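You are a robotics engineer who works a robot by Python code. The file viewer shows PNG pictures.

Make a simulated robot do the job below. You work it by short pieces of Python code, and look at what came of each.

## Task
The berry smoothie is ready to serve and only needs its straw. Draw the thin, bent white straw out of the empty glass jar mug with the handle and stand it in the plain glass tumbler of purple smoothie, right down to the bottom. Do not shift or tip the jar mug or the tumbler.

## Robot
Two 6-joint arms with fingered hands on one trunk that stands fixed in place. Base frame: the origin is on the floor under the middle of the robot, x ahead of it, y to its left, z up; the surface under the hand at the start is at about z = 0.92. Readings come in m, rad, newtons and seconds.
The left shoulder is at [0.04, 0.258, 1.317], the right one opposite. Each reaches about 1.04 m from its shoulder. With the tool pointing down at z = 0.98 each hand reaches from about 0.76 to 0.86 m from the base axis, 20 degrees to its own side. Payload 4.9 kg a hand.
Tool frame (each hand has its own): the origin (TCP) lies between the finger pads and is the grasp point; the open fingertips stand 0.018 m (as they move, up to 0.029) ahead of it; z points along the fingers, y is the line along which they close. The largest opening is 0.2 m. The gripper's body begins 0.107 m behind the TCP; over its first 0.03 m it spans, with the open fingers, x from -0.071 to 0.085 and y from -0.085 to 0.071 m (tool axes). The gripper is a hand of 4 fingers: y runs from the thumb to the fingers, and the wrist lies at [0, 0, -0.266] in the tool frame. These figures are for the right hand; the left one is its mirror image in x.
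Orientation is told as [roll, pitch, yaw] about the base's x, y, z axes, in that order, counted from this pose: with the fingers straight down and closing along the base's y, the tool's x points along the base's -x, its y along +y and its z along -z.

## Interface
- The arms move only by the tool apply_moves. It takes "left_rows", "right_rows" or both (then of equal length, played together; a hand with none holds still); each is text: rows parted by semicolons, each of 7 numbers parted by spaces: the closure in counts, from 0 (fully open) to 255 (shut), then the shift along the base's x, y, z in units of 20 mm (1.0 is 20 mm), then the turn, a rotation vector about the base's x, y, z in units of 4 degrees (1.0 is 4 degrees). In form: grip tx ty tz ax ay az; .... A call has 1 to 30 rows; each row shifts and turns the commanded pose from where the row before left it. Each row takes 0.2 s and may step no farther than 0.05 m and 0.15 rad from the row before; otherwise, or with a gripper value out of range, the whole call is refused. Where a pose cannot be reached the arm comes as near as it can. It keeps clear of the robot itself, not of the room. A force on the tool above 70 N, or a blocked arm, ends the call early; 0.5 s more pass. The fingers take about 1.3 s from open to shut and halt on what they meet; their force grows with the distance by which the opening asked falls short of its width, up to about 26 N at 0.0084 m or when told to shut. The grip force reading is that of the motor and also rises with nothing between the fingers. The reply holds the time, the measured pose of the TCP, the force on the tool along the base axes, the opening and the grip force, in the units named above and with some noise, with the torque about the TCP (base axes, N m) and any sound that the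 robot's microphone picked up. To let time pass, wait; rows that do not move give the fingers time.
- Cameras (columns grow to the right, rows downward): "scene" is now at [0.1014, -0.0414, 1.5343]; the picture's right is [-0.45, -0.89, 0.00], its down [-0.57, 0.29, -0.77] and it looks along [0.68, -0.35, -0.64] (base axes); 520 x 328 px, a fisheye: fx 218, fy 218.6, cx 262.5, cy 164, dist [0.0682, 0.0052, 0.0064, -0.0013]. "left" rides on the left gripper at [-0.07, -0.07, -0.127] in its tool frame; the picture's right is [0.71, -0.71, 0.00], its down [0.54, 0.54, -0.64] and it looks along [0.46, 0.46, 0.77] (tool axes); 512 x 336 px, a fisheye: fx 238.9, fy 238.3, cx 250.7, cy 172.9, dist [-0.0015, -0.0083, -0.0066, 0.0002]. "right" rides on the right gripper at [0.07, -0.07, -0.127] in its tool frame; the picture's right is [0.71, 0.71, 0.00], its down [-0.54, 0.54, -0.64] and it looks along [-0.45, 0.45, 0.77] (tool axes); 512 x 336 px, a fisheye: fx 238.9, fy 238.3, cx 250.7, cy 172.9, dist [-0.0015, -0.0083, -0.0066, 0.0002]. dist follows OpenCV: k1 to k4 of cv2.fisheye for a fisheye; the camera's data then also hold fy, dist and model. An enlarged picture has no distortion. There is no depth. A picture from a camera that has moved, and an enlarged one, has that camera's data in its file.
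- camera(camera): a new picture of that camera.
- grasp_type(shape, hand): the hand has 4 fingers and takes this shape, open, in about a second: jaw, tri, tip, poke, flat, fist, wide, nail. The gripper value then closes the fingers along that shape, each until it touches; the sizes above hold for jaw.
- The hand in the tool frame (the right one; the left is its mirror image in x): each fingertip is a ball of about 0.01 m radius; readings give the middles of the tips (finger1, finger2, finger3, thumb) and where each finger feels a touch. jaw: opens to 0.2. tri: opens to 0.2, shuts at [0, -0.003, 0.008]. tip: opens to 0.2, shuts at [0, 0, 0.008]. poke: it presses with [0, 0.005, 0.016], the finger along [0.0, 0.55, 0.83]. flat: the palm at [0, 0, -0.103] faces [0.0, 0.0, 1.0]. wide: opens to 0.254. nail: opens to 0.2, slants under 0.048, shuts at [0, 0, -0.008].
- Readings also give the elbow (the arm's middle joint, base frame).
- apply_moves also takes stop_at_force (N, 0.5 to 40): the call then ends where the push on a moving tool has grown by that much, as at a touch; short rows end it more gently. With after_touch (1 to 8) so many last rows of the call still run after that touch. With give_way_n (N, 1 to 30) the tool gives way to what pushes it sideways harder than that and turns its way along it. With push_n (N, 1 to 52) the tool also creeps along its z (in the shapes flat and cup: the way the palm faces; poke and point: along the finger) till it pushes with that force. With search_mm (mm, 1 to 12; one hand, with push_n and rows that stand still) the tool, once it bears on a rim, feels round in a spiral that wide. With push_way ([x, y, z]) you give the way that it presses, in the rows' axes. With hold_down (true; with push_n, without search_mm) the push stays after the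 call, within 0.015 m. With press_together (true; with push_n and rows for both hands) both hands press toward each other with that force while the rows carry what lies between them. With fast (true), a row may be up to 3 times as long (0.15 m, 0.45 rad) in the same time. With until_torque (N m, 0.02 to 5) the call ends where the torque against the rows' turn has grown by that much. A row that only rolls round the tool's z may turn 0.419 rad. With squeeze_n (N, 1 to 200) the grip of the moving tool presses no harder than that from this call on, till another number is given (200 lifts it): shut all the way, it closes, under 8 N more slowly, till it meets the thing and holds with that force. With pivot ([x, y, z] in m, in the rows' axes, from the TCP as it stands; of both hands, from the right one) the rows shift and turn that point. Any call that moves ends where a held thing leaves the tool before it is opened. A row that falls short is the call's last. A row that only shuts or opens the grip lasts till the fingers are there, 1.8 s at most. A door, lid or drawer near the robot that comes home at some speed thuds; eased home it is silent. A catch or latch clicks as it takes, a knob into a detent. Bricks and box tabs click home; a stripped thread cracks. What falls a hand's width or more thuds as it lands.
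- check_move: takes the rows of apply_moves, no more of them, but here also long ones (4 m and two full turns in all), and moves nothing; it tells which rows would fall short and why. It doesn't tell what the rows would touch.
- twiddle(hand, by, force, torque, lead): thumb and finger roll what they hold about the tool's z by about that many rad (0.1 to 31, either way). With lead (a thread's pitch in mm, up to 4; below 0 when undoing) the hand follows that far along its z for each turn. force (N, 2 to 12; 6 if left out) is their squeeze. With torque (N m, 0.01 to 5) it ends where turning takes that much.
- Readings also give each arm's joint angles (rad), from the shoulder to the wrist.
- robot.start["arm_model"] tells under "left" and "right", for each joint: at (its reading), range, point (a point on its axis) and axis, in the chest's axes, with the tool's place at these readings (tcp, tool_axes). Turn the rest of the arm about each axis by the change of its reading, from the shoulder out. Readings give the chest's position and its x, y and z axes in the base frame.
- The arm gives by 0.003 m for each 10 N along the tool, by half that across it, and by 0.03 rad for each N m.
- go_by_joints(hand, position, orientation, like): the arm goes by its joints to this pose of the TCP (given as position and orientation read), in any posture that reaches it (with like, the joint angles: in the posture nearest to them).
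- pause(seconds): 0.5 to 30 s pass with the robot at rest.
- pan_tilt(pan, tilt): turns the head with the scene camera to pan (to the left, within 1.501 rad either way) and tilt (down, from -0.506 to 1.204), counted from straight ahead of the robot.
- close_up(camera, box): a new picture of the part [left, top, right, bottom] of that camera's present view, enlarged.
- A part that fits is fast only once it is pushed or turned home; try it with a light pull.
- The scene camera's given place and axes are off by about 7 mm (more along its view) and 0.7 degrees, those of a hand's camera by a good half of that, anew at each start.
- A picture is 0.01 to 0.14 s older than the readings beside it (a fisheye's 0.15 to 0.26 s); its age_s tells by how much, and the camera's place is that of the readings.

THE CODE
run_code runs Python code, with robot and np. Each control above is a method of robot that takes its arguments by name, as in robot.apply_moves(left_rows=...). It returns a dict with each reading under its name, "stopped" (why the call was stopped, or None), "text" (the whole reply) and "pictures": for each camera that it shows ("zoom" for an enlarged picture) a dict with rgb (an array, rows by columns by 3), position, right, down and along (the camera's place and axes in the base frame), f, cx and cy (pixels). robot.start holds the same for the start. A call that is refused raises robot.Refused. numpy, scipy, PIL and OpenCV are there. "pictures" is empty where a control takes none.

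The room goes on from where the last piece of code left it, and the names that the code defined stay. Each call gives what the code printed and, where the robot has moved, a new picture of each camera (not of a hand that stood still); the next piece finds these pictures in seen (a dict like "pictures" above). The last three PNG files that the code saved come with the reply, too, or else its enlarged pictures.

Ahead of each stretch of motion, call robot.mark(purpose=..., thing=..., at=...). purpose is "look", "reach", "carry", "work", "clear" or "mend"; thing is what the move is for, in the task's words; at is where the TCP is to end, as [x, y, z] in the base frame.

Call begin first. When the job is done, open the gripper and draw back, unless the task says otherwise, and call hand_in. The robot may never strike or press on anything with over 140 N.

Request:
begin()

```text
The code runs in /workdir/runs/start0.
time_s: 0.0
left_position: [0.7372, -0.0022, 1.1378]
left_orientation: [0.002, -0.002, -0.439]
left_ft_force: [-0.4, 0.4, 0.1]
left_wrist_torque: [0.04, -0.02, -0.01]
left_gripper_width: 0.1998
left_gripper_force: 0.1
left_shape: jaw
left_fingertips: [[-0.1104, -0.0001, 0.0074], [0.0007, 0.1105, 0.0079], [0.1103, 0.0004, 0.008], [-0.0001, -0.1106, 0.0081]]
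left_joint angles: [1.321, -0.379, 0.0, 0.674, 1.037, -2.69, 2.597]
left_elbow: [0.3844, 0.1204, 1.2633]
right_position: [0.4856, -0.5546, 1.2299]
right_orientation: [0.0, 0.0, -0.438]
right_ft_force: [-0.5, -0.3, -0.4]
right_wrist_torque: [-0.01, 0.0, 0.02]
right_gripper_width: 0.2
right_gripper_force: 0.2
right_shape: jaw
right_fingertips: [[0.1088, -0.0001, 0.007], [-0.0002, 0.1096, 0.0084], [-0.109, 0.0001, 0.0085], [0.0, -0.1098, 0.0084]]
right_joint angles: [-0.075, 2.192, 0.0, 1.676, -1.487, 1.724, 1.566]
right_elbow: [0.089, -0.5625, 1.5309]
chest position: [0.0002, 0.0007, 1.3167]
chest axes: [[1.0, 0.0, 0.0], [0.0, 1.0, 0.0], [0.0, 0.0, 1.0]]
head pan, tilt: [-0.471, 0.696]
at 0 s; pictures: scene, right, left
```

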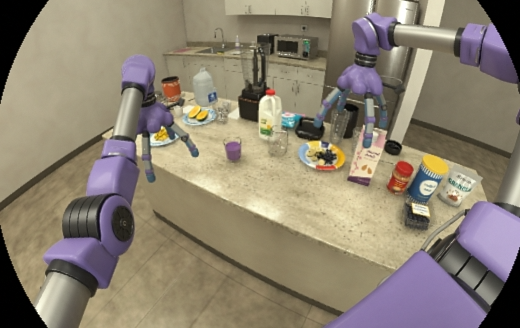

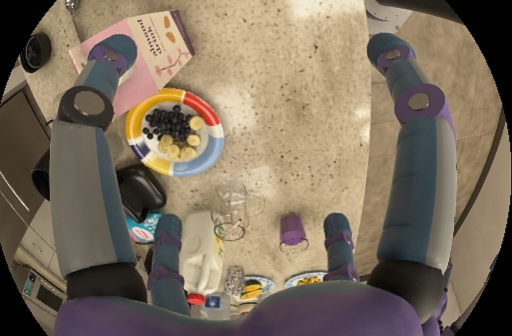

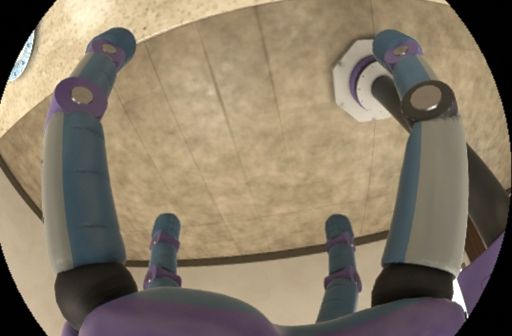

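```python
print(robot.start.keys())
for k,v in robot.start['pictures'].items():
    print(k,{a:(b if a!='rgb' else b.shape) for a,b in v.items()})
r1=robot.close_up(camera='scene',box=[215,105,305,175])
r2=robot.close_up(camera='right',box=[200,170,320,260])
for r in (r1,r2):
    print(r['text'])
    print({a:(b if a!='rgb' else b.shape) for a,b in r['pictures']['zoom'].items()})
print(robot.start['arm_model'])
```

```text
dict_keys(['stopped', 'text', 'time_s', 'left_position', 'left_orientation', 'left_ft_force', 'left_wrist_torque', 'left_gripper_width', 'left_gripper_force', 'left_shape', 'left_fingertips', 'left_joint angles', 'left_elbow', 'right_position', 'right_orientation', 'right_ft_force', 'right_wrist_torque', 'right_gripper_width', 'right_gripper_force', 'right_shape', 'right_fingertips', 'right_joint angles', 'right_elbow', 'chest position', 'chest axes', 'head pan, tilt', 'pictures', 'arm_model'])
scene {'position': array([ 0.1014, -0.0414,  1.5343]), 'right': array([-0.4534, -0.8913,  0.    ]), 'down': array([-0.5714,  0.2907, -0.7674]), 'along': array([ 0.684 , -0.348 , -0.6411]), 'f': 218.0, 'cx': 262.5, 'cy': 164.0, 'fy': 218.6, 'dist': array([ 0.0682,  0.0052,  0.0064, -0.0013]), 'model': 'fisheye', 'age_s': 0.232, 'rgb': (328, 520, 3)}
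right {'position': array([ 0.3959, -0.587 ,  1.3573]), 'right': array([-3.407e-01,  9.401e-01,  4.000e-04]), 'down': array([0.7198, 0.2605, 0.6435]), 'along': array([ 0.6048,  0.2195, -0.7655]), 'f': 238.9, 'cx': 250.7, 'cy': 172.9, 'fy': 238.3, 'dist': array([-0.0015, -0.0083, -0.0066,  0.0002]), 'model': 'fisheye', 'age_s': 0.251, 'rgb': (336, 512, 3)}
left {'position': array([ 0.7724, -0.0957,  1.2636]), 'right': array([-0.9405, -0.3397, -0.0012]), 'down': array([-0.2605,  0.7189,  0.6445]), 'along': array([-0.2181,  0.6066, -0.7646]), 'f': 238.9, 'cx': 250.7, 'cy': 172.9, 'fy': 238.3, 'dist': array([-0.0015, -0.0083, -0.0066,  0.0002]), 'model': 'fisheye', 'age_s': 0.23, 'rgb': (336, 512, 3)}
5.60 times; it has an f, cx and cy of its own
{'position': array([ 0.1014, -0.0414,  1.5343]), 'right': array([-0.4534, -0.8913,  0.    ]), 'down': array([-0.5714,  0.2907, -0.7674]), 'along': array([ 0.684 , -0.348 , -0.6411]), 'f': 1220.1, 'cx': 274.7, 'cy': 398.9, 'age_s': 0.232, 'rgb': (520, 520, 3)}
3.97 times; it has an f, cx and cy of its own
{'position': array([ 0.3959, -0.587 ,  1.3573]), 'right': array([-3.407e-01,  9.401e-01,  4.000e-04]), 'down': array([0.7198, 0.2605, 0.6435]), 'along': array([ 0.6048,  0.2195, -0.7655]), 'f': 949.1, 'cx': 214.5, 'cy': 74.3, 'age_s': 0.251, 'rgb': (512, 512, 3)}
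{'left': {'at': [1.32069, -0.37943, 0.0, 0.67405, 1.03707, -2.68885, 2.59757], 'range': [[-1.15192, 2.96706], [-0.40143, 2.56563], [0.0, 0.0], [0.03491, 2.51327], [-2.86234, 2.86234], [-2.86234, 2.86234], [-3.00197, 3.00197]], 'point': [[0.04, 0.1816, 0.0], [0.04, 0.2581, 0.0], [0.1408, 0.2166, -0.0257], [0.384, 0.1199, -0.0541], [0.5052, 0.0755, -0.0295], [0.7372, -0.0028, 0.0855], [0.7373, -0.0028, 0.0305]], 'axis': [[0.0, -1.0, 0.0], [0.2476, 0.0, 0.9689], [0.0, 0.0, 0.0], [-0.3588, -0.9289, 0.0917], [-0.8577, 0.2894, -0.425], [-0.8616, -0.0921, 0.4991], [-0.0012, -0.0003, 1.0]], 'slides': [False, False, False, False, False, False, False], 'tcp': [0.7376, -0.0027, -0.1802], 'tool_axes': [[-0.9058, 0.4238, -0.0009], [0.4238, 0.9058, 0.0008], [0.0012, 0.0003, -1.0]]}, 'right': {'at': [-0.07453, 2.19161, 0.0, 1.67621, -1.48737, 1.72491, 1.56608], 'range': [[-1.15192, 2.96706], [-0.40143, 2.56563], [0.0, 0.0], [0.03491, 2.51327], [-2.86234, 2.86234], [-2.86234, 2.86234], [-3.00197, 3.00197]], 'point': [[0.04, -0.1817, 0.0], [0.04, -0.2581, 0.0], [0.0449, -0.3492, 0.0649], [0.0888, -0.5616, 0.214], [0.2194, -0.5773, 0.2155], [0.4864, -0.5541, 0.179], [0.4864, -0.5541, 0.124]], 'axis': [[0.0, -1.0, 0.0], [-0.9972, 0.0, 0.0744], [0.0, 0.0, 0.0], [0.0605, 0.5817, 0.8111], [0.9871, 0.0856, -0.135], [0.3704, 0.7827, -0.5001], [0.0, 0.0001, -1.0]], 'slides': [False, False, False, False, False, False, False], 'tcp': [0.4864, -0.5541, -0.0868], 'tool_axes': [[-0.9059, 0.4235, 0.0], [0.4235, 0.9059, 0.0001], [0.0, 0.0001, -1.0]]}}
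at 0 s; pictures: 002_zoom.png, 003_zoom.png
```

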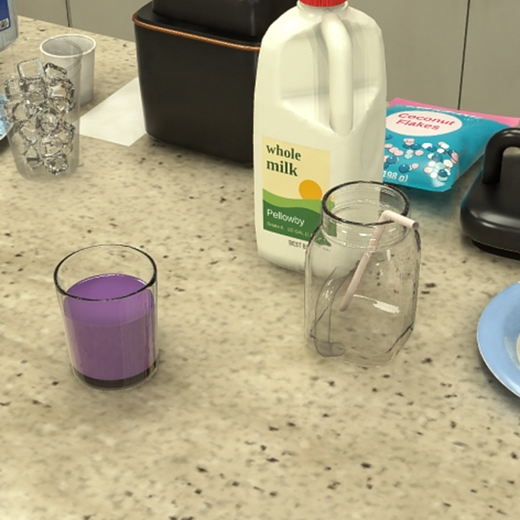

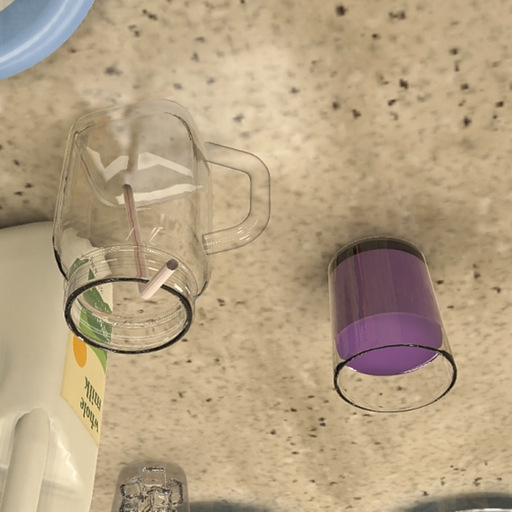

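```python
import numpy as np, cv2
from PIL import Image
Z={}
Z['s1']=robot.close_up(camera='scene',box=[258,118,302,162])['pictures']['zoom']
Z['r1']=robot.close_up(camera='right',box=[205,180,270,245])['pictures']['zoom']
Z['s0']=r1['pictures']['zoom'];Z['r0']=r2['pictures']['zoom']
def big(p,name,s=2):
    im=Image.fromarray(p['rgb']); im.resize((im.width*s,im.height*s),Image.BICUBIC).save(name)
big(Z['s1'],'s1.png');big(Z['r1'],'r1.png')
for k in Z: print(k,Z[k]['f'],Z[k]['cx'],Z[k]['cy'],Z[k]['rgb'].shape)
```

```text
s1 1939.8 100.7 477.3 (520, 520, 3)
r1 1787.1 359.6 -53.0 (512, 512, 3)
s0 1220.1 274.7 398.9 (520, 520, 3)
r0 949.1 214.5 74.3 (512, 512, 3)
at 0 s; pictures: s1.png, r1.png
```

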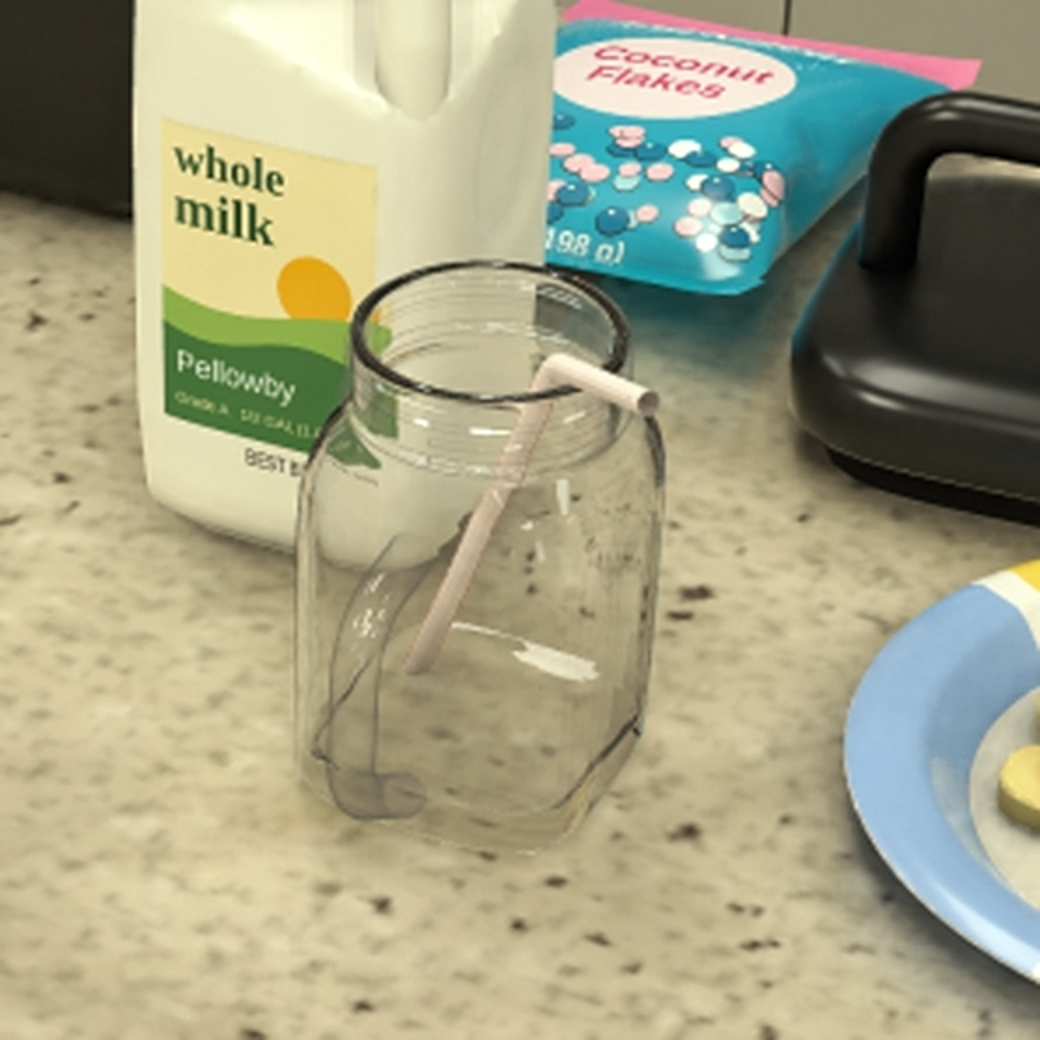

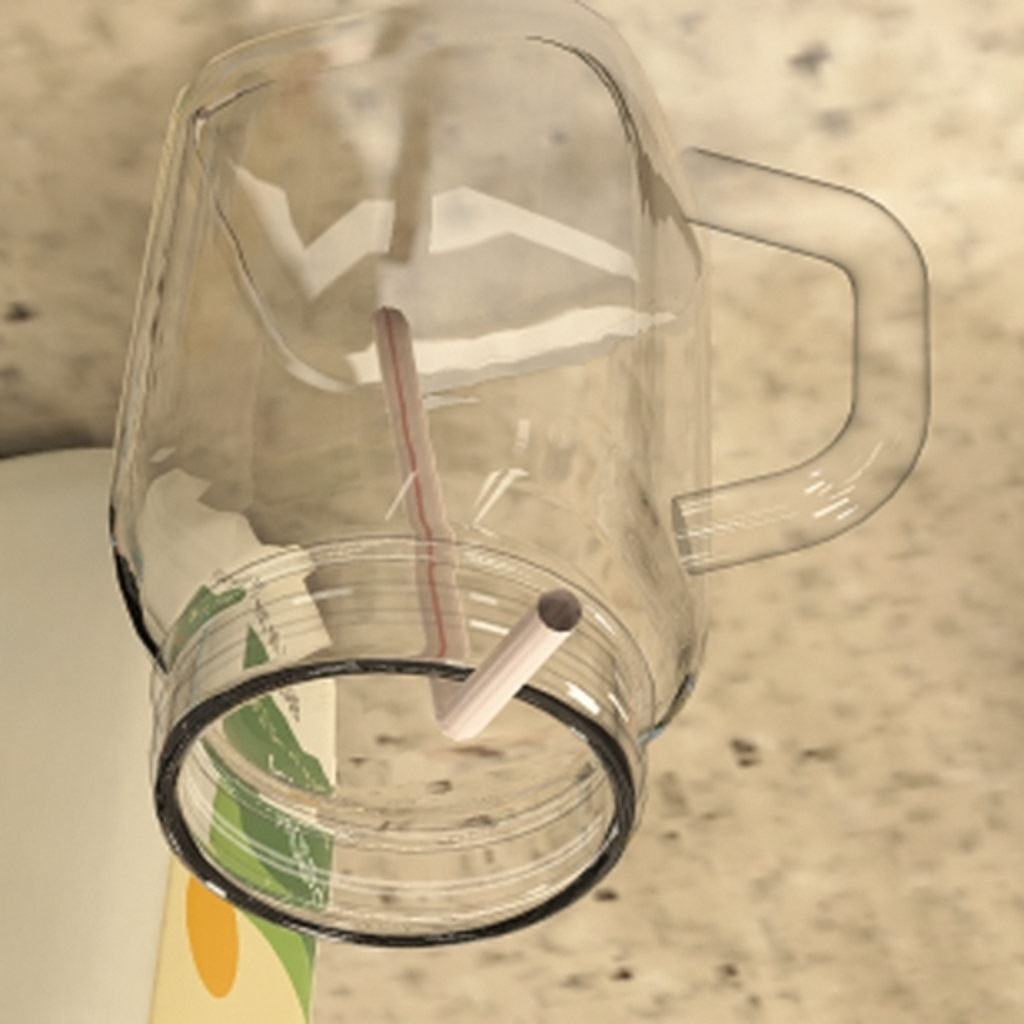

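```python
def ray(p,u,v):
    if p.get('model')=='fisheye':
        K=np.array([[p['f'],0,p['cx']],[0,p['fy'],p['cy']],[0,0,1]])
        x,y=cv2.fisheye.undistortPoints(np.array([[[u,v]]],float),K,np.array(p['dist']))[0,0]
    else:
        x=(u-p['cx'])/p['f'];y=(v-p['cy'])/p['f']
    d=p['right']*x+p['down']*y+p['along']
    return np.array(p['position']),d/np.linalg.norm(d)
def tri(rs):
    A=np.zeros((3,3));b=np.zeros(3)
    for o,d in rs:
        M=np.eye(3)-np.outer(d,d);A+=M;b+=M@o
    X=np.linalg.solve(A,b)
    return X,[round(float(np.linalg.norm(np.cross(X-o,d))),4) for o,d in rs]
def proj(p,X):
    d=np.array(X)-p['position'];x,y,z=d@p['right'],d@p['down'],d@p['along']
    if p.get('model')=='fisheye':
        r=np.hypot(x,y);th=np.arctan2(r,z);k=p['dist']
        td=th*(1+k[0]*th**2+k[1]*th**4+k[2]*th**6+k[3]*th**8)
        return np.array([p['cx']+p['f']*td*x/r,p['cy']+p['fy']*td*y/r])
    return np.array([p['cx']+p['f']*x/z,p['cy']+p['f']*y/z])
def atz(r,z):
    o,d=r;return o+d*(z-o[2])/d[2]
h=lambda u:(u+0.5)/2-0.5
P={}
for n,a,b in [('tip',(648,402),(559,609)),('bend',(553,366),(453,725)),('foot',(417,668),(388,314)),('rim',(490,331),(396,803))]:
    X,e=tri([ray(Z['s1'],h(a[0]),h(a[1])),ray(Z['r1'],h(b[0]),h(b[1]))]);P[n]=X;print(n,X.round(4),e)
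X,e=tri([ray(Z['s0'],106,272),ray(Z['r0'],395,378)]);P['trim']=X;print('tumbler rim',X.round(4),e)
print(np.linalg.norm(P['tip']-P['bend']),np.linalg.norm(P['foot']-P['bend']))
Z['s2']=robot.close_up(camera='scene',box=[214,128,254,168])['pictures']['zoom']
Z['r2']=robot.close_up(camera='right',box=[265,200,325,260])['pictures']['zoom']
big(Z['s2'],'s2.png');big(Z['r2'],'r2.png')
```

```text
tip [ 0.7437 -0.482   1.0613] [0.0047, 0.0047]
bend [ 0.7873 -0.4834  1.048 ] [0.0055, 0.0055]
foot [ 0.8475 -0.4848  0.9186] [0.0047, 0.0047]
rim [ 0.8164 -0.4834  1.0418] [0.0051, 0.0051]
tumbler rim [ 0.8757 -0.2852  1.002 ] [0.0056, 0.0056]
0.0455332994030514 0.1427867068820685
at 0 s; pictures: s2.png, r2.png
```

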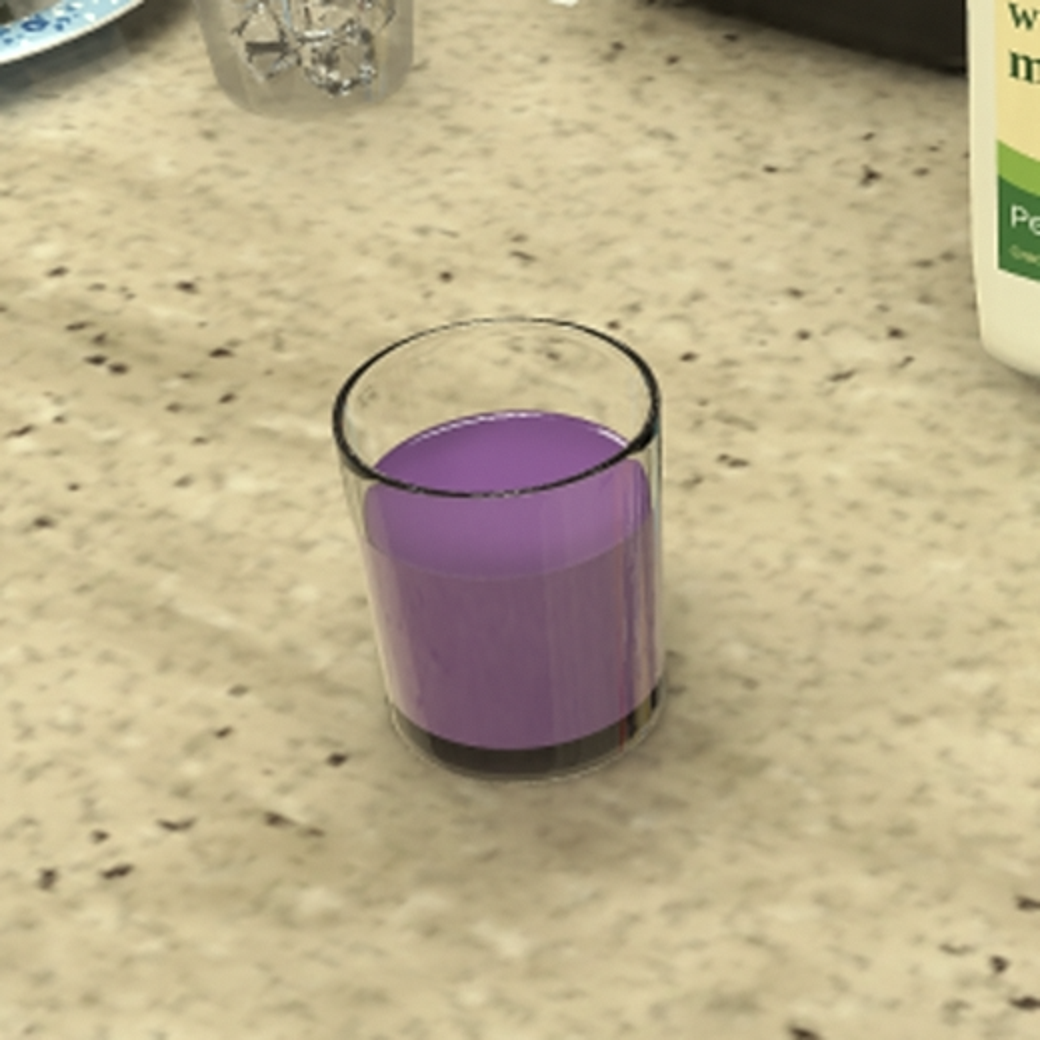

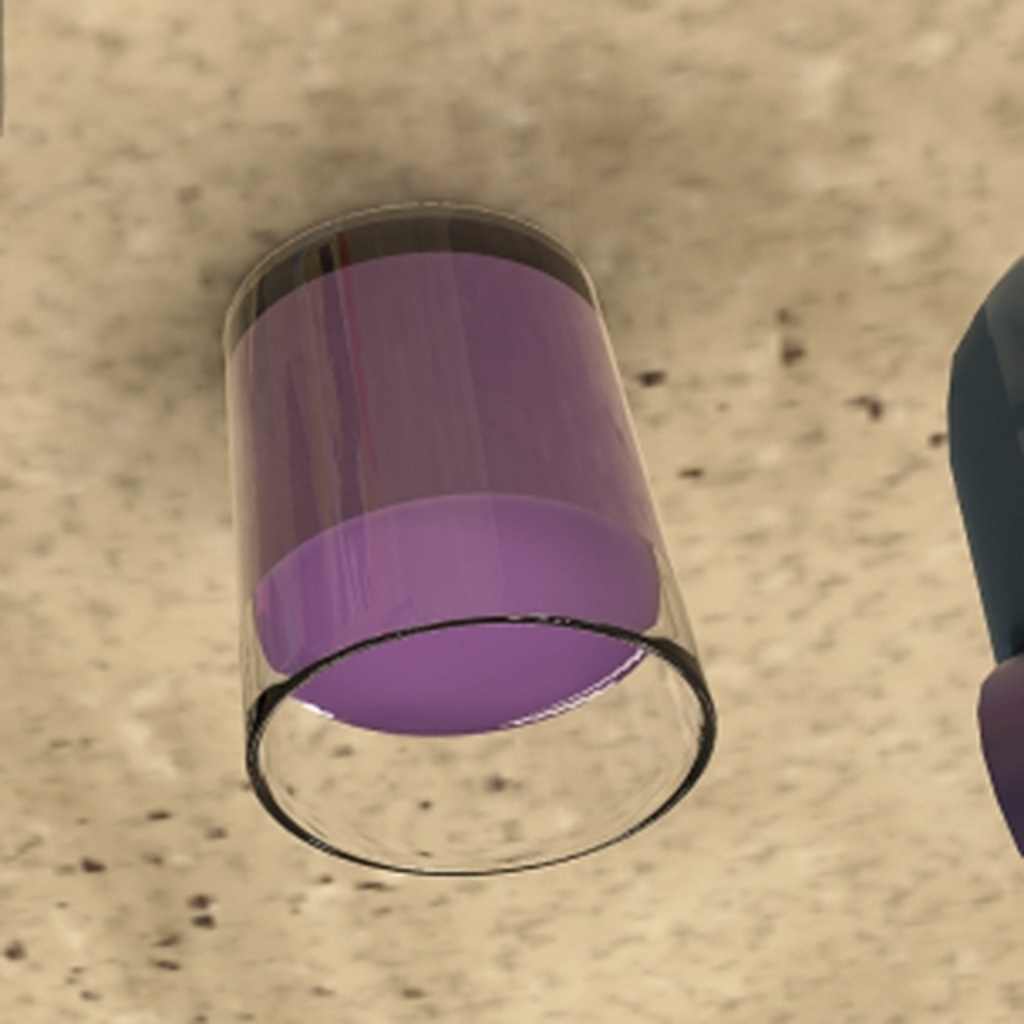

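```python
Z['s3']=robot.close_up(camera='scene',box=[235,80,315,160])['pictures']['zoom']
Z['r3']=robot.close_up(camera='right',box=[150,195,270,315])['pictures']['zoom']
Z['s4']=robot.close_up(camera='scene',box=[280,90,400,210])['pictures']['zoom']
big(Z['s3'],'s3.png');big(Z['r3'],'r3.png');big(Z['s4'],'s4.png')
```

```text
at 0 s; pictures: s3.png, r3.png, s4.png
```

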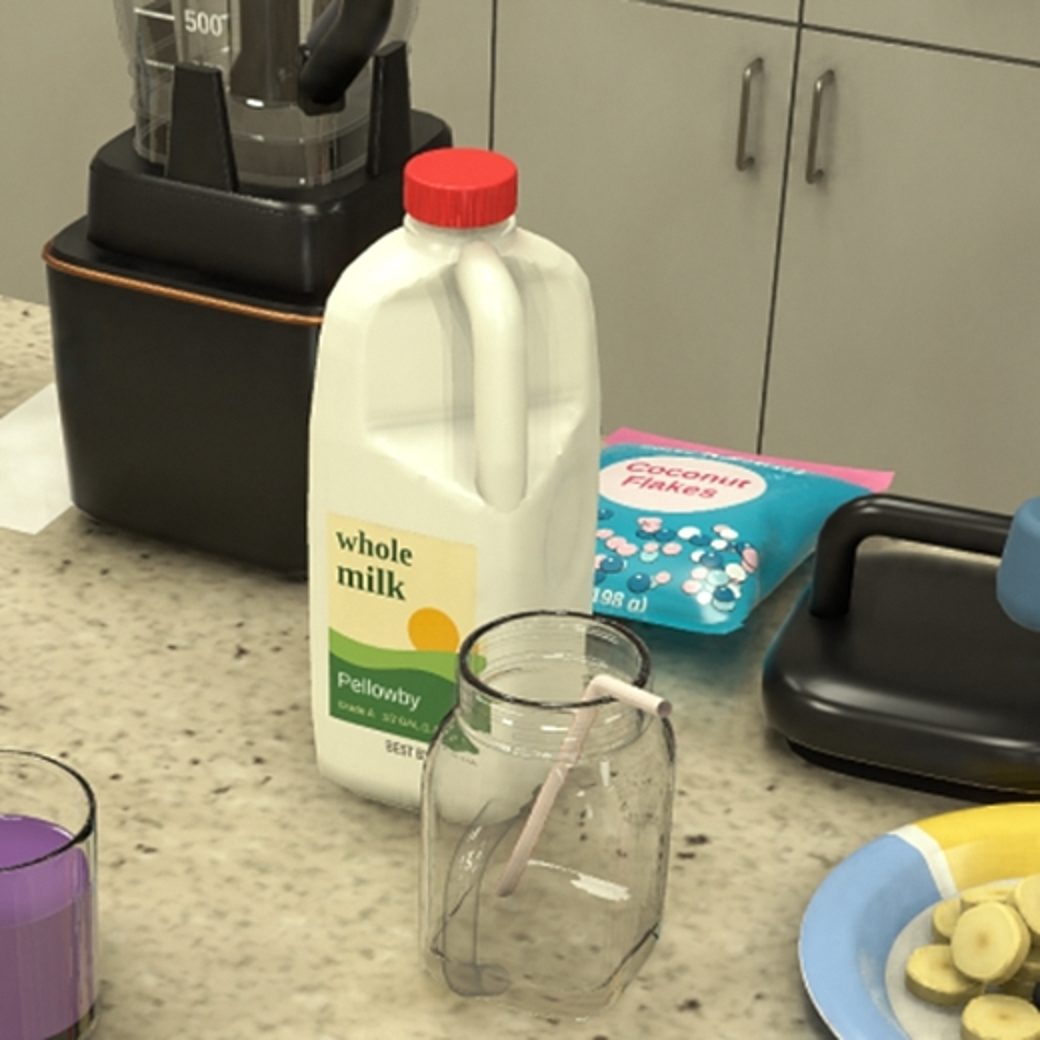

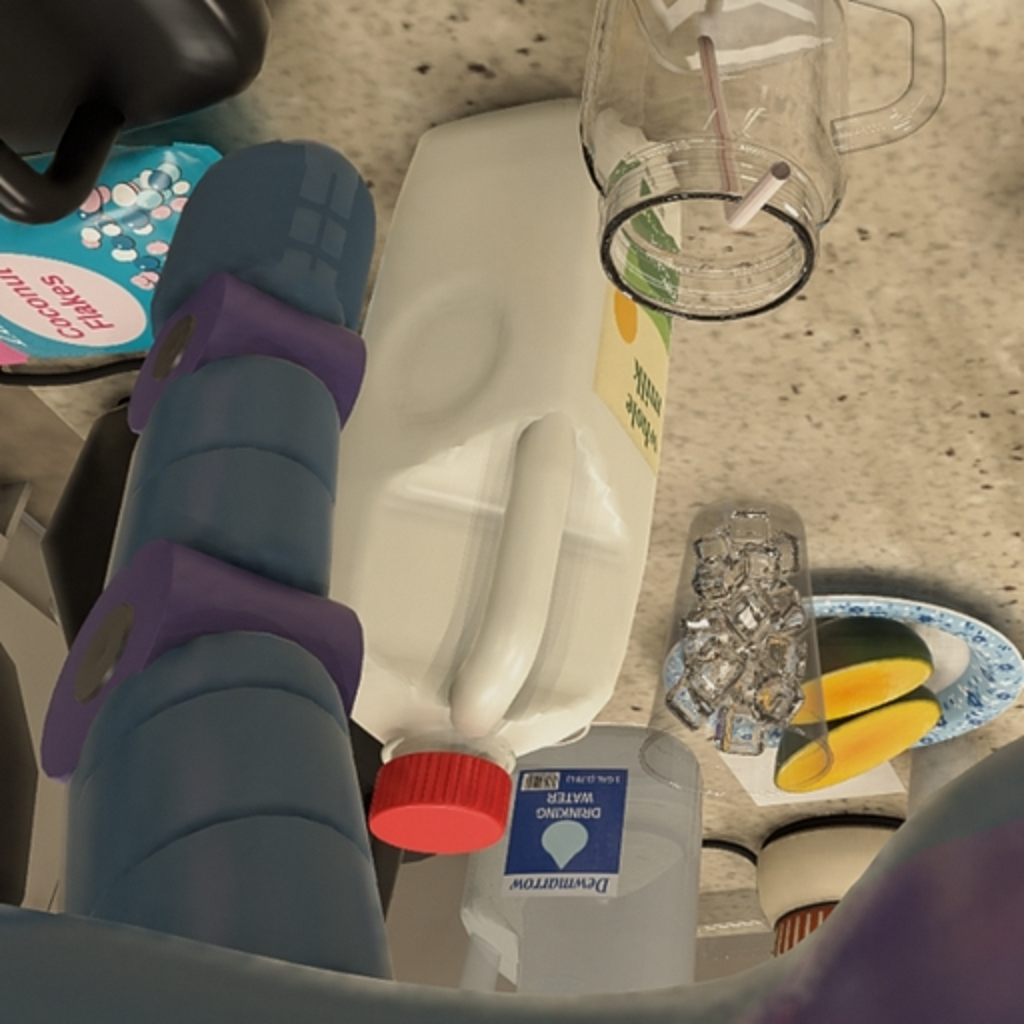

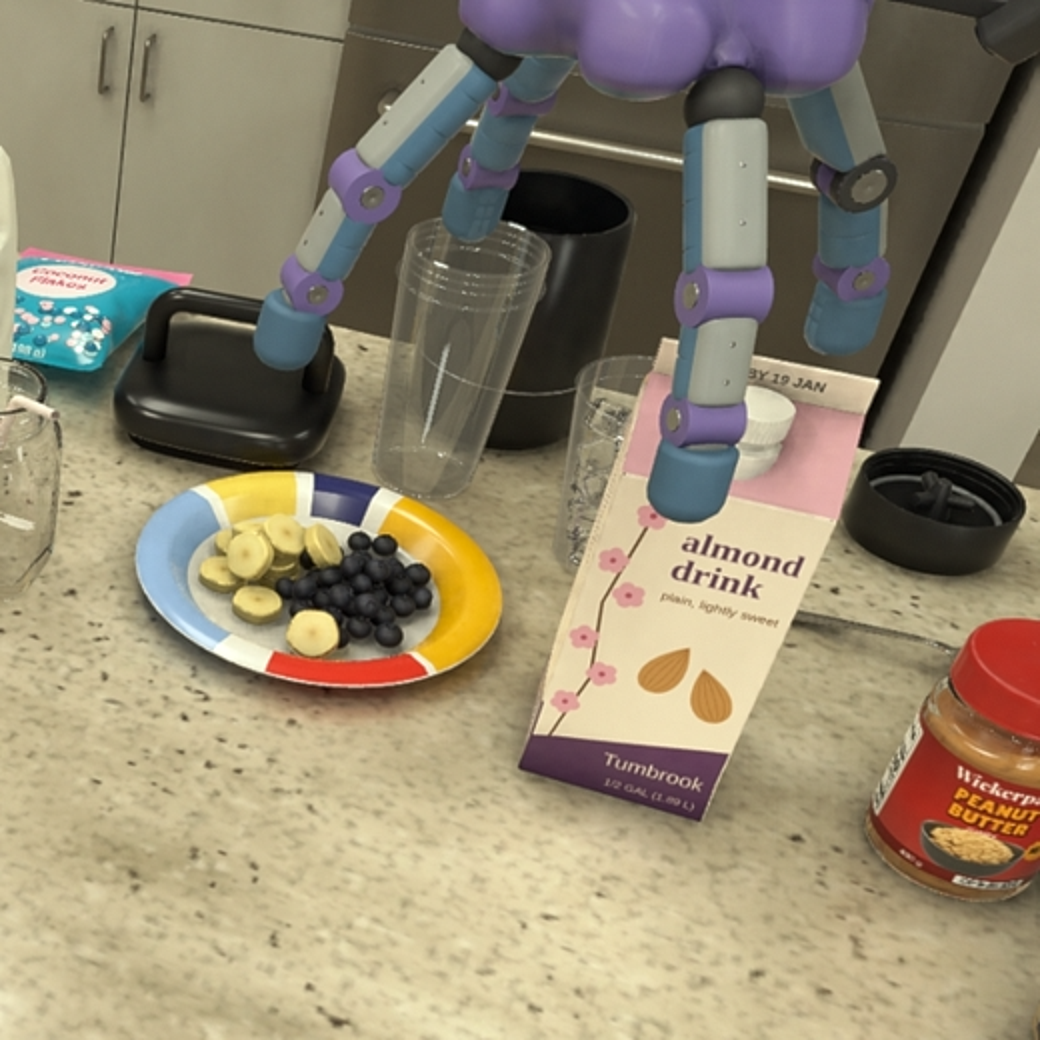

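```python
from scipy.spatial.transform import Rotation as Rot
for n,a,b in [('cap',(461,170),(438,818)),('handle low',(503,503),(548,415)),('label top corner',(477,545),(596,385)),('label far corner',(329,513),(656,472))]:
    X,e=tri([ray(Z['s3'],h(a[0]),h(a[1])),ray(Z['r3'],h(b[0]),h(b[1]))]);print(n,X.round(4),e)
for uv in [(519,768),(703,820)]:
    print('carton',atz(ray(Z['s4'],h(uv[0]),h(uv[1])),0.915))
R0=np.diag([-1.,1,-1])
def Rof(rpy): return Rot.from_euler('xyz',rpy).as_matrix()@R0
print(Rof(robot.start['right_orientation']))
def rows_to(p0,Ra,p1,Rb,g,n):
    d=(np.array(p1)-p0)/n/0.02; w=np.degrees(Rot.from_matrix(Rb@Ra.T).as_rotvec())/n/4
    return ['%d %.4f %.4f %.4f %.4f %.4f %.4f'%(g,*d,*w)]*n
p0=np.array(robot.start['right_position']);Ra=Rof(robot.start['right_orientation'])
for th in (15,25,35,45):
    Rg=Rof([0,-np.radians(th),0])
    G=np.array([0.763,-0.483,1.056])
    pts=[G-0.08*Rg[:,2],G,G+[-0.035,0,0.15],np.array([0.795,-0.285,1.2]),np.array([0.795,-0.285,1.06])]
    rows=[];p,R=p0,Ra
    for q in pts:
        rows+=rows_to(p,R,q,Rg,200,2);p,R=q,Rg
    print(th,Rg[:,2].round(2),robot.check_move(right_rows=';'.join(rows))['text'])
```

```text
cap [ 0.9565 -0.5201  1.1656] [0.0054, 0.0054]
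handle low [ 0.9073 -0.5135  1.0539] [0.005, 0.005]
label top corner [ 0.9015 -0.4993  1.0424] [0.0051, 0.0051]
label far corner [ 0.9546 -0.4626  1.0405] [0.0057, 0.0057]
carton [ 0.50413038 -0.64758347  0.915     ]
carton [ 0.42998703 -0.70612648  0.915     ]
[[-0.90560173  0.42412911  0.        ]
 [ 0.42412911  0.90560173  0.        ]
 [ 0.          0.         -1.        ]]
15 [ 0.26  0.   -0.97] right hand would fall short: row 2, 3, 4, 5, 6, 7, 8, 9, 10 (row 2: joint 2 at its end (1 is at the shoulder); short by 0.113 m and 0.209 rad; another posture of the arm reaches the last pose)
right fingertips at the last pose, as now bent (base frame): [[0.693, -0.285, 1.024], [0.798, -0.175, 1.053], [0.903, -0.284, 1.081], [0.798, -0.394, 1.053]]
25 [ 0.42  0.   -0.91] right hand would fall short: row 2, 3, 4, 5, 6, 7, 8, 9, 10 (row 2: joint 2 at its end (1 is at the shoulder); short by 0.048 m and 0.105 rad; another posture of the arm reaches the last pose)
right fingertips at the last pose, as now bent (base frame): [[0.7, -0.285, 1.007], [0.799, -0.175, 1.053], [0.898, -0.284, 1.099], [0.799, -0.394, 1.053]]
35 [ 0.57  0.   -0.82] right hand would fall short: row 4, 5, 7, 8, 9, 10 (row 4: joint 2 at its end (1 is at the shoulder); short by 0.035 m and 0.0 rad; another posture of the arm reaches the last pose)
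right fingertips at the last pose, as now bent (base frame): [[0.711, -0.285, 0.991], [0.8, -0.175, 1.054], [0.89, -0.284, 1.116], [0.8, -0.394, 1.054]]
45 [ 0.71  0.   -0.71] right hand would fall short: row 7, 8, 9, 10 (row 7: joint 2 at its end (1 is at the shoulder); short by 0.066 m and 0.0 rad; another posture of the arm reaches the last pose)
right fingertips at the last pose, as now bent (base frame): [[0.724, -0.285, 0.977], [0.801, -0.175, 1.054], [0.879, -0.284, 1.132], [0.801, -0.394, 1.054]]
at 0 s; pictures: scene
```

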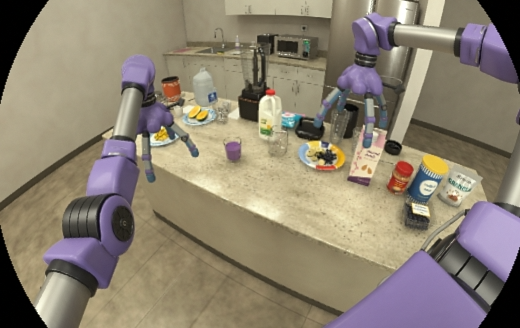

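```python
from scipy.optimize import least_squares
AM=robot.start['arm_model'];CH=np.array(robot.start['chest position'])
def fk(q,hand='right',full=False):
    m=AM[hand];R=np.eye(3);t=np.zeros(3);pts=[]
    for i in range(7):
        a=np.array(m['axis'][i]);p=np.array(m['point'][i])
        pts.append(R@p+t+CH)
        if np.linalg.norm(a)<.5: continue
        Ri=Rot.from_rotvec(a/np.linalg.norm(a)*(q[i]-m['at'][i])).as_matrix()
        t=R@(p-Ri@p)+t;R=R@Ri
    T=R@np.array(m['tcp'])+t+CH;RT=R@np.array(m['tool_axes']).T
    return (T,RT,np.array(pts)) if full else (T,RT)
IDX=[0,1,3,4,5,6]
def ik(p,R,q0,hand='right'):
    rg=np.array(AM[hand]['range'])[IDX]
    def f(x):
        q=np.zeros(7);q[IDX]=x;T,RT=fk(q,hand)
        return np.r_[T-p,0.3*Rot.from_matrix(RT@R.T).as_rotvec()]
    s=least_squares(f,np.clip(np.array(q0)[IDX],rg[:,0]+1e-4,rg[:,1]-1e-4),bounds=(rg[:,0],rg[:,1]),max_nfev=60)
    q=np.zeros(7);q[IDX]=s.x;return q,np.linalg.norm(s.fun)
def allik(p,R,hand='right',n=25):
    rg=np.array(AM[hand]['range']);out=[];rs=np.random.RandomState(0)
    for i in range(n):
        q,e=ik(p,R,rg[:,0]+rs.rand(7)*(rg[:,1]-rg[:,0]),hand)
        if e<1e-3 and not any(np.abs(q-o).max()<.05 for o in out): out.append(q)
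    return out
print(fk(robot.start['right_joint angles']))
G=np.array([0.763,-0.483,1.056]);TT=np.array([0.795,-0.285,1.06])
for th in (25,40):
  for nm,p in (('G',G),('T',TT)):
    for q in allik(p,Rof([0,-np.radians(th),0])):
        print(th,nm,q.round(2),fk(q,full=True)[2][3].round(2))
```

```text
(array([ 0.48678677, -0.55348483,  1.22985382]), array([[-9.06045538e-01,  4.23188379e-01,  3.32827325e-04],
       [ 4.23188294e-01,  9.06045615e-01, -2.73436662e-04],
       [-4.59621947e-04, -9.74874414e-05, -9.99999912e-01]]))
25 G [0.8  0.46 0.   1.31 2.85 2.11 0.73] [ 0.3  -0.42  1.11]
25 G [ 0.8   0.46  0.    1.31  1.16 -2.11 -0.96] [ 0.3  -0.42  1.11]
25 T [0.85 0.06 0.   1.35 2.42 2.2  0.78] [ 0.34 -0.28  1.09]
25 T [ 0.85  0.06  0.    1.35  0.83 -2.2  -0.81] [ 0.34 -0.28  1.09]
40 G [ 0.58  0.57  0.    1.54  1.1  -1.72 -1.06] [ 0.24 -0.46  1.07]
40 T [0.65 0.07 0.   1.59 2.61 1.88 0.97] [ 0.29 -0.28  1.04]
40 T [ 0.65  0.07  0.    1.59  0.67 -1.88 -0.97] [ 0.29 -0.28  1.04]
at 0 s; pictures: none, as the robot has not moved
```

```python
q0=np.array(robot.start['right_joint angles'])
handpts=np.array([[0.12,0,0.018],[-0.12,0,0.018],[0,0.12,0.018],[0,-0.12,0.018],[0,0,0.018],[0.085,-0.085,-0.12],[-0.085,0.085,-0.12]])
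def sim(qa,qb,verbose=False):
    pa=fk(qa)[0];pb=fk(qb)[0];dev=0;low=9
    for s in np.linspace(0,1,21):
        T,R,pts=fk(qa+(qb-qa)*s,full=True)
        u=np.clip((T-pa)@(pb-pa)/((pb-pa)@(pb-pa)),0,1);dev=max(dev,np.linalg.norm(T-pa-u*(pb-pa)))
        H=T+handpts@R.T;low=min(low,H[:,2].min())
        if verbose: print(round(s,2),T.round(2),R[:,2].round(2),'elbow',pts[3].round(2),'low',H[H[:,2].argmin()].round(2))
    return round(dev,3),round(low,3)
for p,th in (([0.66,-0.483,1.20],35),([0.62,-0.45,1.25],35),([0.68,-0.483,1.22],25)):
  for flip in (0,1):
    R=Rof([0,-np.radians(th),0])@Rot.from_rotvec([0,0,np.pi*flip]).as_matrix()
    for q in allik(np.array(p),R,n=40):
        print(p,th,flip,q.round(2),sim(q0,q))
```

```text
[0.66, -0.483, 1.2] 35 0 [-0.25  2.33  0.    1.81 -1.24  0.66  1.73] (np.float64(0.021), np.float64(1.116))
[0.66, -0.483, 1.2] 35 0 [ 0.68  0.81  0.    1.81  1.65 -2.26 -0.58] (np.float64(0.326), np.float64(1.116))
[0.66, -0.483, 1.2] 35 0 [-0.25  2.33  0.    1.81  2.24 -0.66 -1.08] (np.float64(0.218), np.float64(1.116))
[0.66, -0.483, 1.2] 35 1 [-0.25  2.33  0.    1.81 -1.24  0.66 -1.42] (np.float64(0.021), np.float64(1.116))
[0.66, -0.483, 1.2] 35 1 [ 0.68  0.81  0.    1.81  1.65 -2.26  2.56] (np.float64(0.326), np.float64(1.116))
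[0.66, -0.483, 1.2] 35 1 [-0.25  2.33  0.    1.81  2.24 -0.66  2.06] (np.float64(0.218), np.float64(1.116))
[0.62, -0.45, 1.25] 35 0 [-0.07  2.32  0.    1.93 -1.33  0.8   1.79] (np.float64(0.02), np.float64(1.166))
[0.62, -0.45, 1.25] 35 0 [ 0.75  0.82  0.    1.93  1.9  -2.53 -0.28] (np.float64(0.315), np.float64(1.164))
[0.62, -0.45, 1.25] 35 0 [-0.07  2.32  0.    1.93  2.23 -0.8  -0.94] (np.float64(0.211), np.float64(1.166))
[0.62, -0.45, 1.25] 35 1 [-0.07  2.32  0.    1.93 -1.33  0.8  -1.36] (np.float64(0.02), np.float64(1.166))
[0.62, -0.45, 1.25] 35 1 [ 0.75  0.82  0.    1.93  1.9  -2.53  2.86] (np.float64(0.315), np.float64(1.162))
[0.62, -0.45, 1.25] 35 1 [-0.07  2.32  0.    1.93  2.23 -0.8   2.2 ] (np.float64(0.211), np.float64(1.166))
[0.68, -0.483, 1.22] 25 0 [-0.4   2.55  0.    1.57 -0.82  0.86  1.35] (np.float64(0.005), np.float64(1.153))
[0.68, -0.483, 1.22] 25 0 [-0.4   2.55  0.    1.57  2.78 -0.86 -1.35] (np.float64(0.223), np.float64(1.153))
[0.68, -0.483, 1.22] 25 1 [-0.4   2.55  0.    1.57 -0.82  0.86 -1.79] (np.float64(0.005), np.float64(1.153))
[0.68, -0.483, 1.22] 25 1 [-0.4   2.55  0.    1.57  2.78 -0.86  1.8 ] (np.float64(0.223), np.float64(1.153))
at 0 s; pictures: none, as the robot has not moved
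```

```python
qpre=np.array([0.68,0.81,0,1.81,1.65,-2.26,-0.58])
sim(q0,qpre,True)
print()
res=[]
rs=np.random.RandomState(1)
for i in range(2500):
    qb=np.array([rs.uniform(0.1,1.0),rs.uniform(0.3,1.3),0,rs.uniform(1.4,2.4),rs.uniform(-0.5,2.0),rs.uniform(-2.3,-0.4),0])
    qb[6]=-0.5
    T,R=fk(qb)
    if not(0.5<T[0]<0.8 and -0.62<T[1]<-0.3 and 1.2<T[2]<1.4): continue
    d,l=sim(q0,qb)
    res.append((d,l,qb,T,R[:,2]))
res.sort(key=lambda r:r[0])
for r in res[:25]: print(r[0],r[1],r[2].round(2),r[3].round(2),r[4].round(2))
```

```text
0.0 [ 0.49 -0.55  1.23] [ 0. -0. -1.] elbow [ 0.09 -0.56  1.53] low [ 0.38 -0.5   1.21]
0.05 [ 0.53 -0.52  1.23] [ 0.18  0.15 -0.97] elbow [ 0.08 -0.58  1.51] low [ 0.5  -0.64  1.19]
0.1 [ 0.57 -0.5   1.25] [ 0.36  0.3  -0.89] elbow [ 0.07 -0.59  1.49] low [ 0.57 -0.6   1.19]
0.15 [ 0.6  -0.47  1.28] [ 0.52  0.41 -0.75] elbow [ 0.07 -0.6   1.47] low [ 0.51 -0.45  1.2 ]
0.2 [ 0.64 -0.46  1.32] [ 0.66  0.49 -0.57] elbow [ 0.06 -0.61  1.44] low [ 0.56 -0.43  1.22]
0.25 [ 0.66 -0.46  1.36] [ 0.78  0.52 -0.36] elbow [ 0.06 -0.62  1.42] low [ 0.62 -0.42  1.26]
0.3 [ 0.68 -0.47  1.41] [ 0.86  0.48 -0.15] elbow [ 0.06 -0.62  1.4 ] low [ 0.66 -0.43  1.3 ]
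0.35 [ 0.7  -0.49  1.45] [0.92 0.4  0.03] elbow [ 0.06 -0.63  1.37] low [ 0.61 -0.58  1.34]
0.4 [ 0.71 -0.53  1.48] [0.95 0.26 0.18] elbow [ 0.07 -0.63  1.35] low [ 0.62 -0.6   1.35]
0.45 [ 0.71 -0.57  1.5 ] [0.96 0.11 0.27] elbow [ 0.07 -0.63  1.33] low [ 0.63 -0.62  1.36]
0.5 [ 0.71 -0.61  1.5 ] [ 0.96 -0.06  0.29] elbow [ 0.08 -0.63  1.3 ] low [ 0.63 -0.64  1.35]
0.55 [ 0.71 -0.65  1.48] [ 0.94 -0.21  0.25] elbow [ 0.09 -0.63  1.28] low [ 0.62 -0.65  1.34]
0.6 [ 0.71 -0.67  1.45] [ 0.93 -0.33  0.16] elbow [ 0.1  -0.62  1.26] low [ 0.61 -0.66  1.32]
0.65 [ 0.71 -0.68  1.42] [ 0.91 -0.41  0.03] elbow [ 0.11 -0.62  1.24] low [ 0.6  -0.65  1.29]
0.7 [ 0.71 -0.68  1.37] [ 0.89 -0.44 -0.13] elbow [ 0.13 -0.61  1.22] low [ 0.58 -0.64  1.27]
0.75 [ 0.71 -0.67  1.33] [ 0.86 -0.42 -0.29] elbow [ 0.14 -0.6   1.2 ] low [ 0.72 -0.61  1.22]
0.8 [ 0.7  -0.64  1.29] [ 0.82 -0.36 -0.44] elbow [ 0.16 -0.59  1.18] low [ 0.7  -0.58  1.18]
0.85 [ 0.7  -0.6   1.25] [ 0.77 -0.28 -0.57] elbow [ 0.17 -0.57  1.17] low [ 0.66 -0.55  1.15]
0.9 [ 0.69 -0.56  1.23] [ 0.71 -0.18 -0.68] elbow [ 0.19 -0.56  1.16] low [ 0.63 -0.52  1.13]
0.95 [ 0.67 -0.52  1.21] [ 0.64 -0.08 -0.76] elbow [ 0.21 -0.54  1.15] low [ 0.6  -0.5   1.12]
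1.0 [ 0.66 -0.48  1.2 ] [ 0.58 -0.   -0.82] elbow [ 0.23 -0.53  1.14] low [ 0.57 -0.48  1.12]

0.069 1.112 [ 0.28  0.4   0.    1.92  0.03 -0.58 -0.5 ] [ 0.77 -0.39  1.24] [ 0.98 -0.11  0.17]
0.074 1.114 [ 0.11  0.78  0.    2.26  0.36 -0.91 -0.5 ] [ 0.68 -0.36  1.25] [ 1.   -0.01 -0.02]
0.074 1.126 [ 0.32  0.35  0.    2.12  0.29 -0.74 -0.5 ] [ 0.73 -0.32  1.32] [0.98 0.02 0.21]
0.076 1.153 [ 0.43  0.67  0.    2.1   0.63 -0.76 -0.5 ] [ 0.72 -0.34  1.39] [0.97 0.15 0.21]
0.078 1.103 [ 0.33  0.38  0.    1.91 -0.5  -0.95 -0.5 ] [ 0.73 -0.51  1.27] [ 0.8  -0.56  0.2 ]
0.079 1.111 [ 0.11  0.72  0.    2.34  0.36 -0.82 -0.5 ] [ 0.65 -0.31  1.29] [0.99 0.12 0.1 ]
0.079 1.14 [ 0.39  0.54  0.    2.11  0.25 -1.01 -0.5 ] [ 0.73 -0.41  1.34] [ 0.98 -0.18  0.12]
0.08 1.123 [ 0.46  0.32  0.    1.9  -0.33 -0.76 -0.5 ] [ 0.77 -0.44  1.35] [ 0.89 -0.36  0.29]
0.083 1.153 [ 0.56  0.4   0.    2.05  0.29 -1.08 -0.5 ] [ 0.75 -0.39  1.4 ] [ 0.97 -0.17  0.15]
0.084 1.158 [ 0.27  1.07  0.    2.11  0.59 -0.79 -0.5 ] [ 0.71 -0.42  1.33] [1.   0.03 0.  ]
0.089 1.126 [ 0.2   0.84  0.    2.03  0.11 -0.56 -0.5 ] [ 0.73 -0.44  1.3 ] [ 0.98 -0.03  0.19]
0.093 1.116 [ 0.19  0.75  0.    2.16  0.08 -0.76 -0.5 ] [ 0.7  -0.4   1.31] [ 0.98 -0.1   0.19]
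0.093 1.084 [ 0.15  0.39  0.    2.26 -0.16 -1.05 -0.5 ] [ 0.66 -0.41  1.27] [ 0.92 -0.36  0.13]
0.093 1.15 [ 0.45  0.63  0.    1.98  0.12 -0.76 -0.5 ] [ 0.75 -0.45  1.39] [ 0.94 -0.18  0.27]
0.095 1.161 [ 0.39  0.78  0.    1.78  0.32 -0.42 -0.5 ] [ 0.78 -0.5   1.33] [ 0.97 -0.05  0.23]
0.095 1.115 [ 0.25  0.58  0.    2.13 -0.03 -1.14 -0.5 ] [ 0.69 -0.48  1.28] [ 0.9  -0.43  0.07]
0.096 1.158 [ 0.37  0.88  0.    1.96  0.38 -0.45 -0.5 ] [ 0.74 -0.43  1.39] [0.95 0.07 0.29]
0.096 1.146 [ 0.51  0.38  0.    2.29  0.45 -1.48 -0.5 ] [ 0.67 -0.35  1.38] [ 0.98 -0.17  0.01]
0.097 1.15 [ 0.51  0.53  0.    1.7  -0.21 -0.83 -0.5 ] [ 0.79 -0.57  1.3 ] [ 0.86 -0.49  0.16]
0.097 1.144 [ 0.13  1.24  0.    2.27  0.95 -0.74 -0.5 ] [ 0.65 -0.31  1.26] [ 0.93  0.31 -0.21]
0.098 1.102 [ 0.28  0.52  0.    1.96 -0.4  -0.44 -0.5 ] [ 0.74 -0.42  1.33] [ 0.9  -0.13  0.41]
0.098 1.165 [ 0.39  1.11  0.    2.34  0.77 -1.4  -0.5 ] [ 0.64 -0.41  1.37] [ 0.98 -0.17 -0.1 ]
0.103 1.134 [ 0.36  0.5   0.    2.2   0.29 -1.36 -0.5 ] [ 0.69 -0.42  1.3 ] [ 0.95 -0.32 -0.06]
0.104 1.133 [ 0.29  0.77  0.    2.24  0.22 -1.14 -0.5 ] [ 0.68 -0.43  1.35] [ 0.96 -0.26  0.12]
0.106 1.156 [ 0.54  0.6   0.    2.07  0.21 -1.42 -0.5 ] [ 0.7  -0.51  1.38] [ 0.86 -0.51  0.03]
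at 0 s; pictures: none, as the robot has not moved
```

```python
from scipy.optimize import minimize
TH=40;Rg=Rof([0,-np.radians(TH),0])
pre=G-0.09*Rg[:,2]
qpre,e=ik(pre,Rg,qpre);print(pre,qpre.round(2),e)
def devf(qb):
    pa=fk(q0)[0];pb=fk(qb)[0];dev=0
    for s in np.linspace(0.1,0.9,9):
        T,R=fk(q0+(qb-q0)*s)
        u=np.clip((T-pa)@(pb-pa)/((pb-pa)@(pb-pa)),0,1);dev=max(dev,np.linalg.norm(T-pa-u*(pb-pa)))
    return dev
def mk(x):
    q=np.zeros(7);q[IDX]=x;return q
def cost(x):
    T,R=fk(mk(x));return np.sum((T-pre)**2)+0.03*np.sum(Rot.from_matrix(R@Rg.T).as_rotvec()**2)
s=minimize(cost,[0.4,0.8,2.0,0.8,-1.3,-0.5],method='SLSQP',constraints=[{'type':'ineq','fun':lambda x:0.165-devf(mk(x))},{'type':'ineq','fun':lambda x:fk(mk(x))[0][2]-1.23}],options={'maxiter':60})
qb=mk(s.x);print(qb.round(3),s.fun,sim(q0,qb,True))
Tb,Rb=fk(qb);print(Tb,Rb.round(2))
```

```text
[ 0.70514912 -0.483       1.124944  ] [ 0.54  0.75  0.    1.76  1.34 -1.88 -0.84] 4.384188470566916e-12
0.0 [ 0.49 -0.55  1.23] [ 0. -0. -1.] elbow [ 0.09 -0.56  1.53] low [ 0.38 -0.5   1.21]
0.05 [ 0.5  -0.52  1.23] [ 0.06  0.11 -0.99] elbow [ 0.09 -0.56  1.53] low [ 0.47 -0.63  1.2 ]
0.1 [ 0.52 -0.49  1.23] [ 0.11  0.21 -0.97] elbow [ 0.09 -0.56  1.54] low [ 0.5  -0.6   1.19]
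0.15 [ 0.54 -0.45  1.24] [ 0.17  0.31 -0.94] elbow [ 0.1  -0.55  1.54] low [ 0.54 -0.56  1.18]
0.2 [ 0.56 -0.43  1.25] [ 0.24  0.4  -0.89] elbow [ 0.1  -0.55  1.54] low [ 0.57 -0.53  1.18]
0.25 [ 0.57 -0.4   1.26] [ 0.3   0.48 -0.83] elbow [ 0.1  -0.55  1.54] low [ 0.6  -0.5   1.19]
0.3 [ 0.59 -0.38  1.27] [ 0.37  0.54 -0.76] elbow [ 0.11 -0.55  1.55] low [ 0.49 -0.37  1.2 ]
0.35 [ 0.61 -0.36  1.29] [ 0.44  0.58 -0.69] elbow [ 0.11 -0.54  1.55] low [ 0.52 -0.35  1.21]
0.4 [ 0.63 -0.35  1.3 ] [ 0.51  0.61 -0.61] elbow [ 0.11 -0.54  1.55] low [ 0.55 -0.34  1.21]
0.45 [ 0.65 -0.34  1.32] [ 0.58  0.61 -0.54] elbow [ 0.11 -0.54  1.56] low [ 0.58 -0.33  1.22]
0.5 [ 0.67 -0.34  1.33] [ 0.65  0.59 -0.48] elbow [ 0.12 -0.53  1.56] low [ 0.61 -0.33  1.23]
0.55 [ 0.69 -0.35  1.34] [ 0.72  0.56 -0.42] elbow [ 0.12 -0.53  1.56] low [ 0.64 -0.33  1.23]
0.6 [ 0.71 -0.35  1.34] [ 0.77  0.5  -0.39] elbow [ 0.12 -0.53  1.56] low [ 0.66 -0.34  1.23]
0.65 [ 0.72 -0.37  1.35] [ 0.82  0.44 -0.36] elbow [ 0.13 -0.53  1.56] low [ 0.68 -0.35  1.23]
0.7 [ 0.73 -0.38  1.34] [ 0.86  0.36 -0.36] elbow [ 0.13 -0.52  1.57] low [ 0.7  -0.37  1.23]
0.75 [ 0.74 -0.4   1.33] [ 0.89  0.27 -0.37] elbow [ 0.13 -0.52  1.57] low [ 0.71 -0.38  1.22]
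0.8 [ 0.74 -0.42  1.32] [ 0.89  0.19 -0.41] elbow [ 0.14 -0.52  1.57] low [ 0.71 -0.41  1.2 ]
0.85 [ 0.74 -0.43  1.3 ] [ 0.88  0.11 -0.45] elbow [ 0.14 -0.51  1.57] low [ 0.7  -0.43  1.19]
0.9 [ 0.73 -0.45  1.28] [ 0.86  0.03 -0.52] elbow [ 0.14 -0.51  1.57] low [ 0.69 -0.45  1.17]
0.95 [ 0.72 -0.46  1.26] [ 0.81 -0.04 -0.59] elbow [ 0.15 -0.51  1.58] low [ 0.67 -0.46  1.15]
1.0 [ 0.7  -0.47  1.23] [ 0.74 -0.09 -0.67] elbow [ 0.15 -0.5   1.58] low [ 0.64 -0.47  1.13]
[-0.283  2.422  0.     1.867  1.661 -0.414 -0.572] 0.012013316980380615 (np.float64(0.165), np.float64(1.129))
[ 0.70379511 -0.47039099  1.23000003] [[-0.67  0.06  0.74]
 [-0.01  1.   -0.09]
 [-0.74 -0.06 -0.67]]
at 0 s; pictures: none, as the robot has not moved
```

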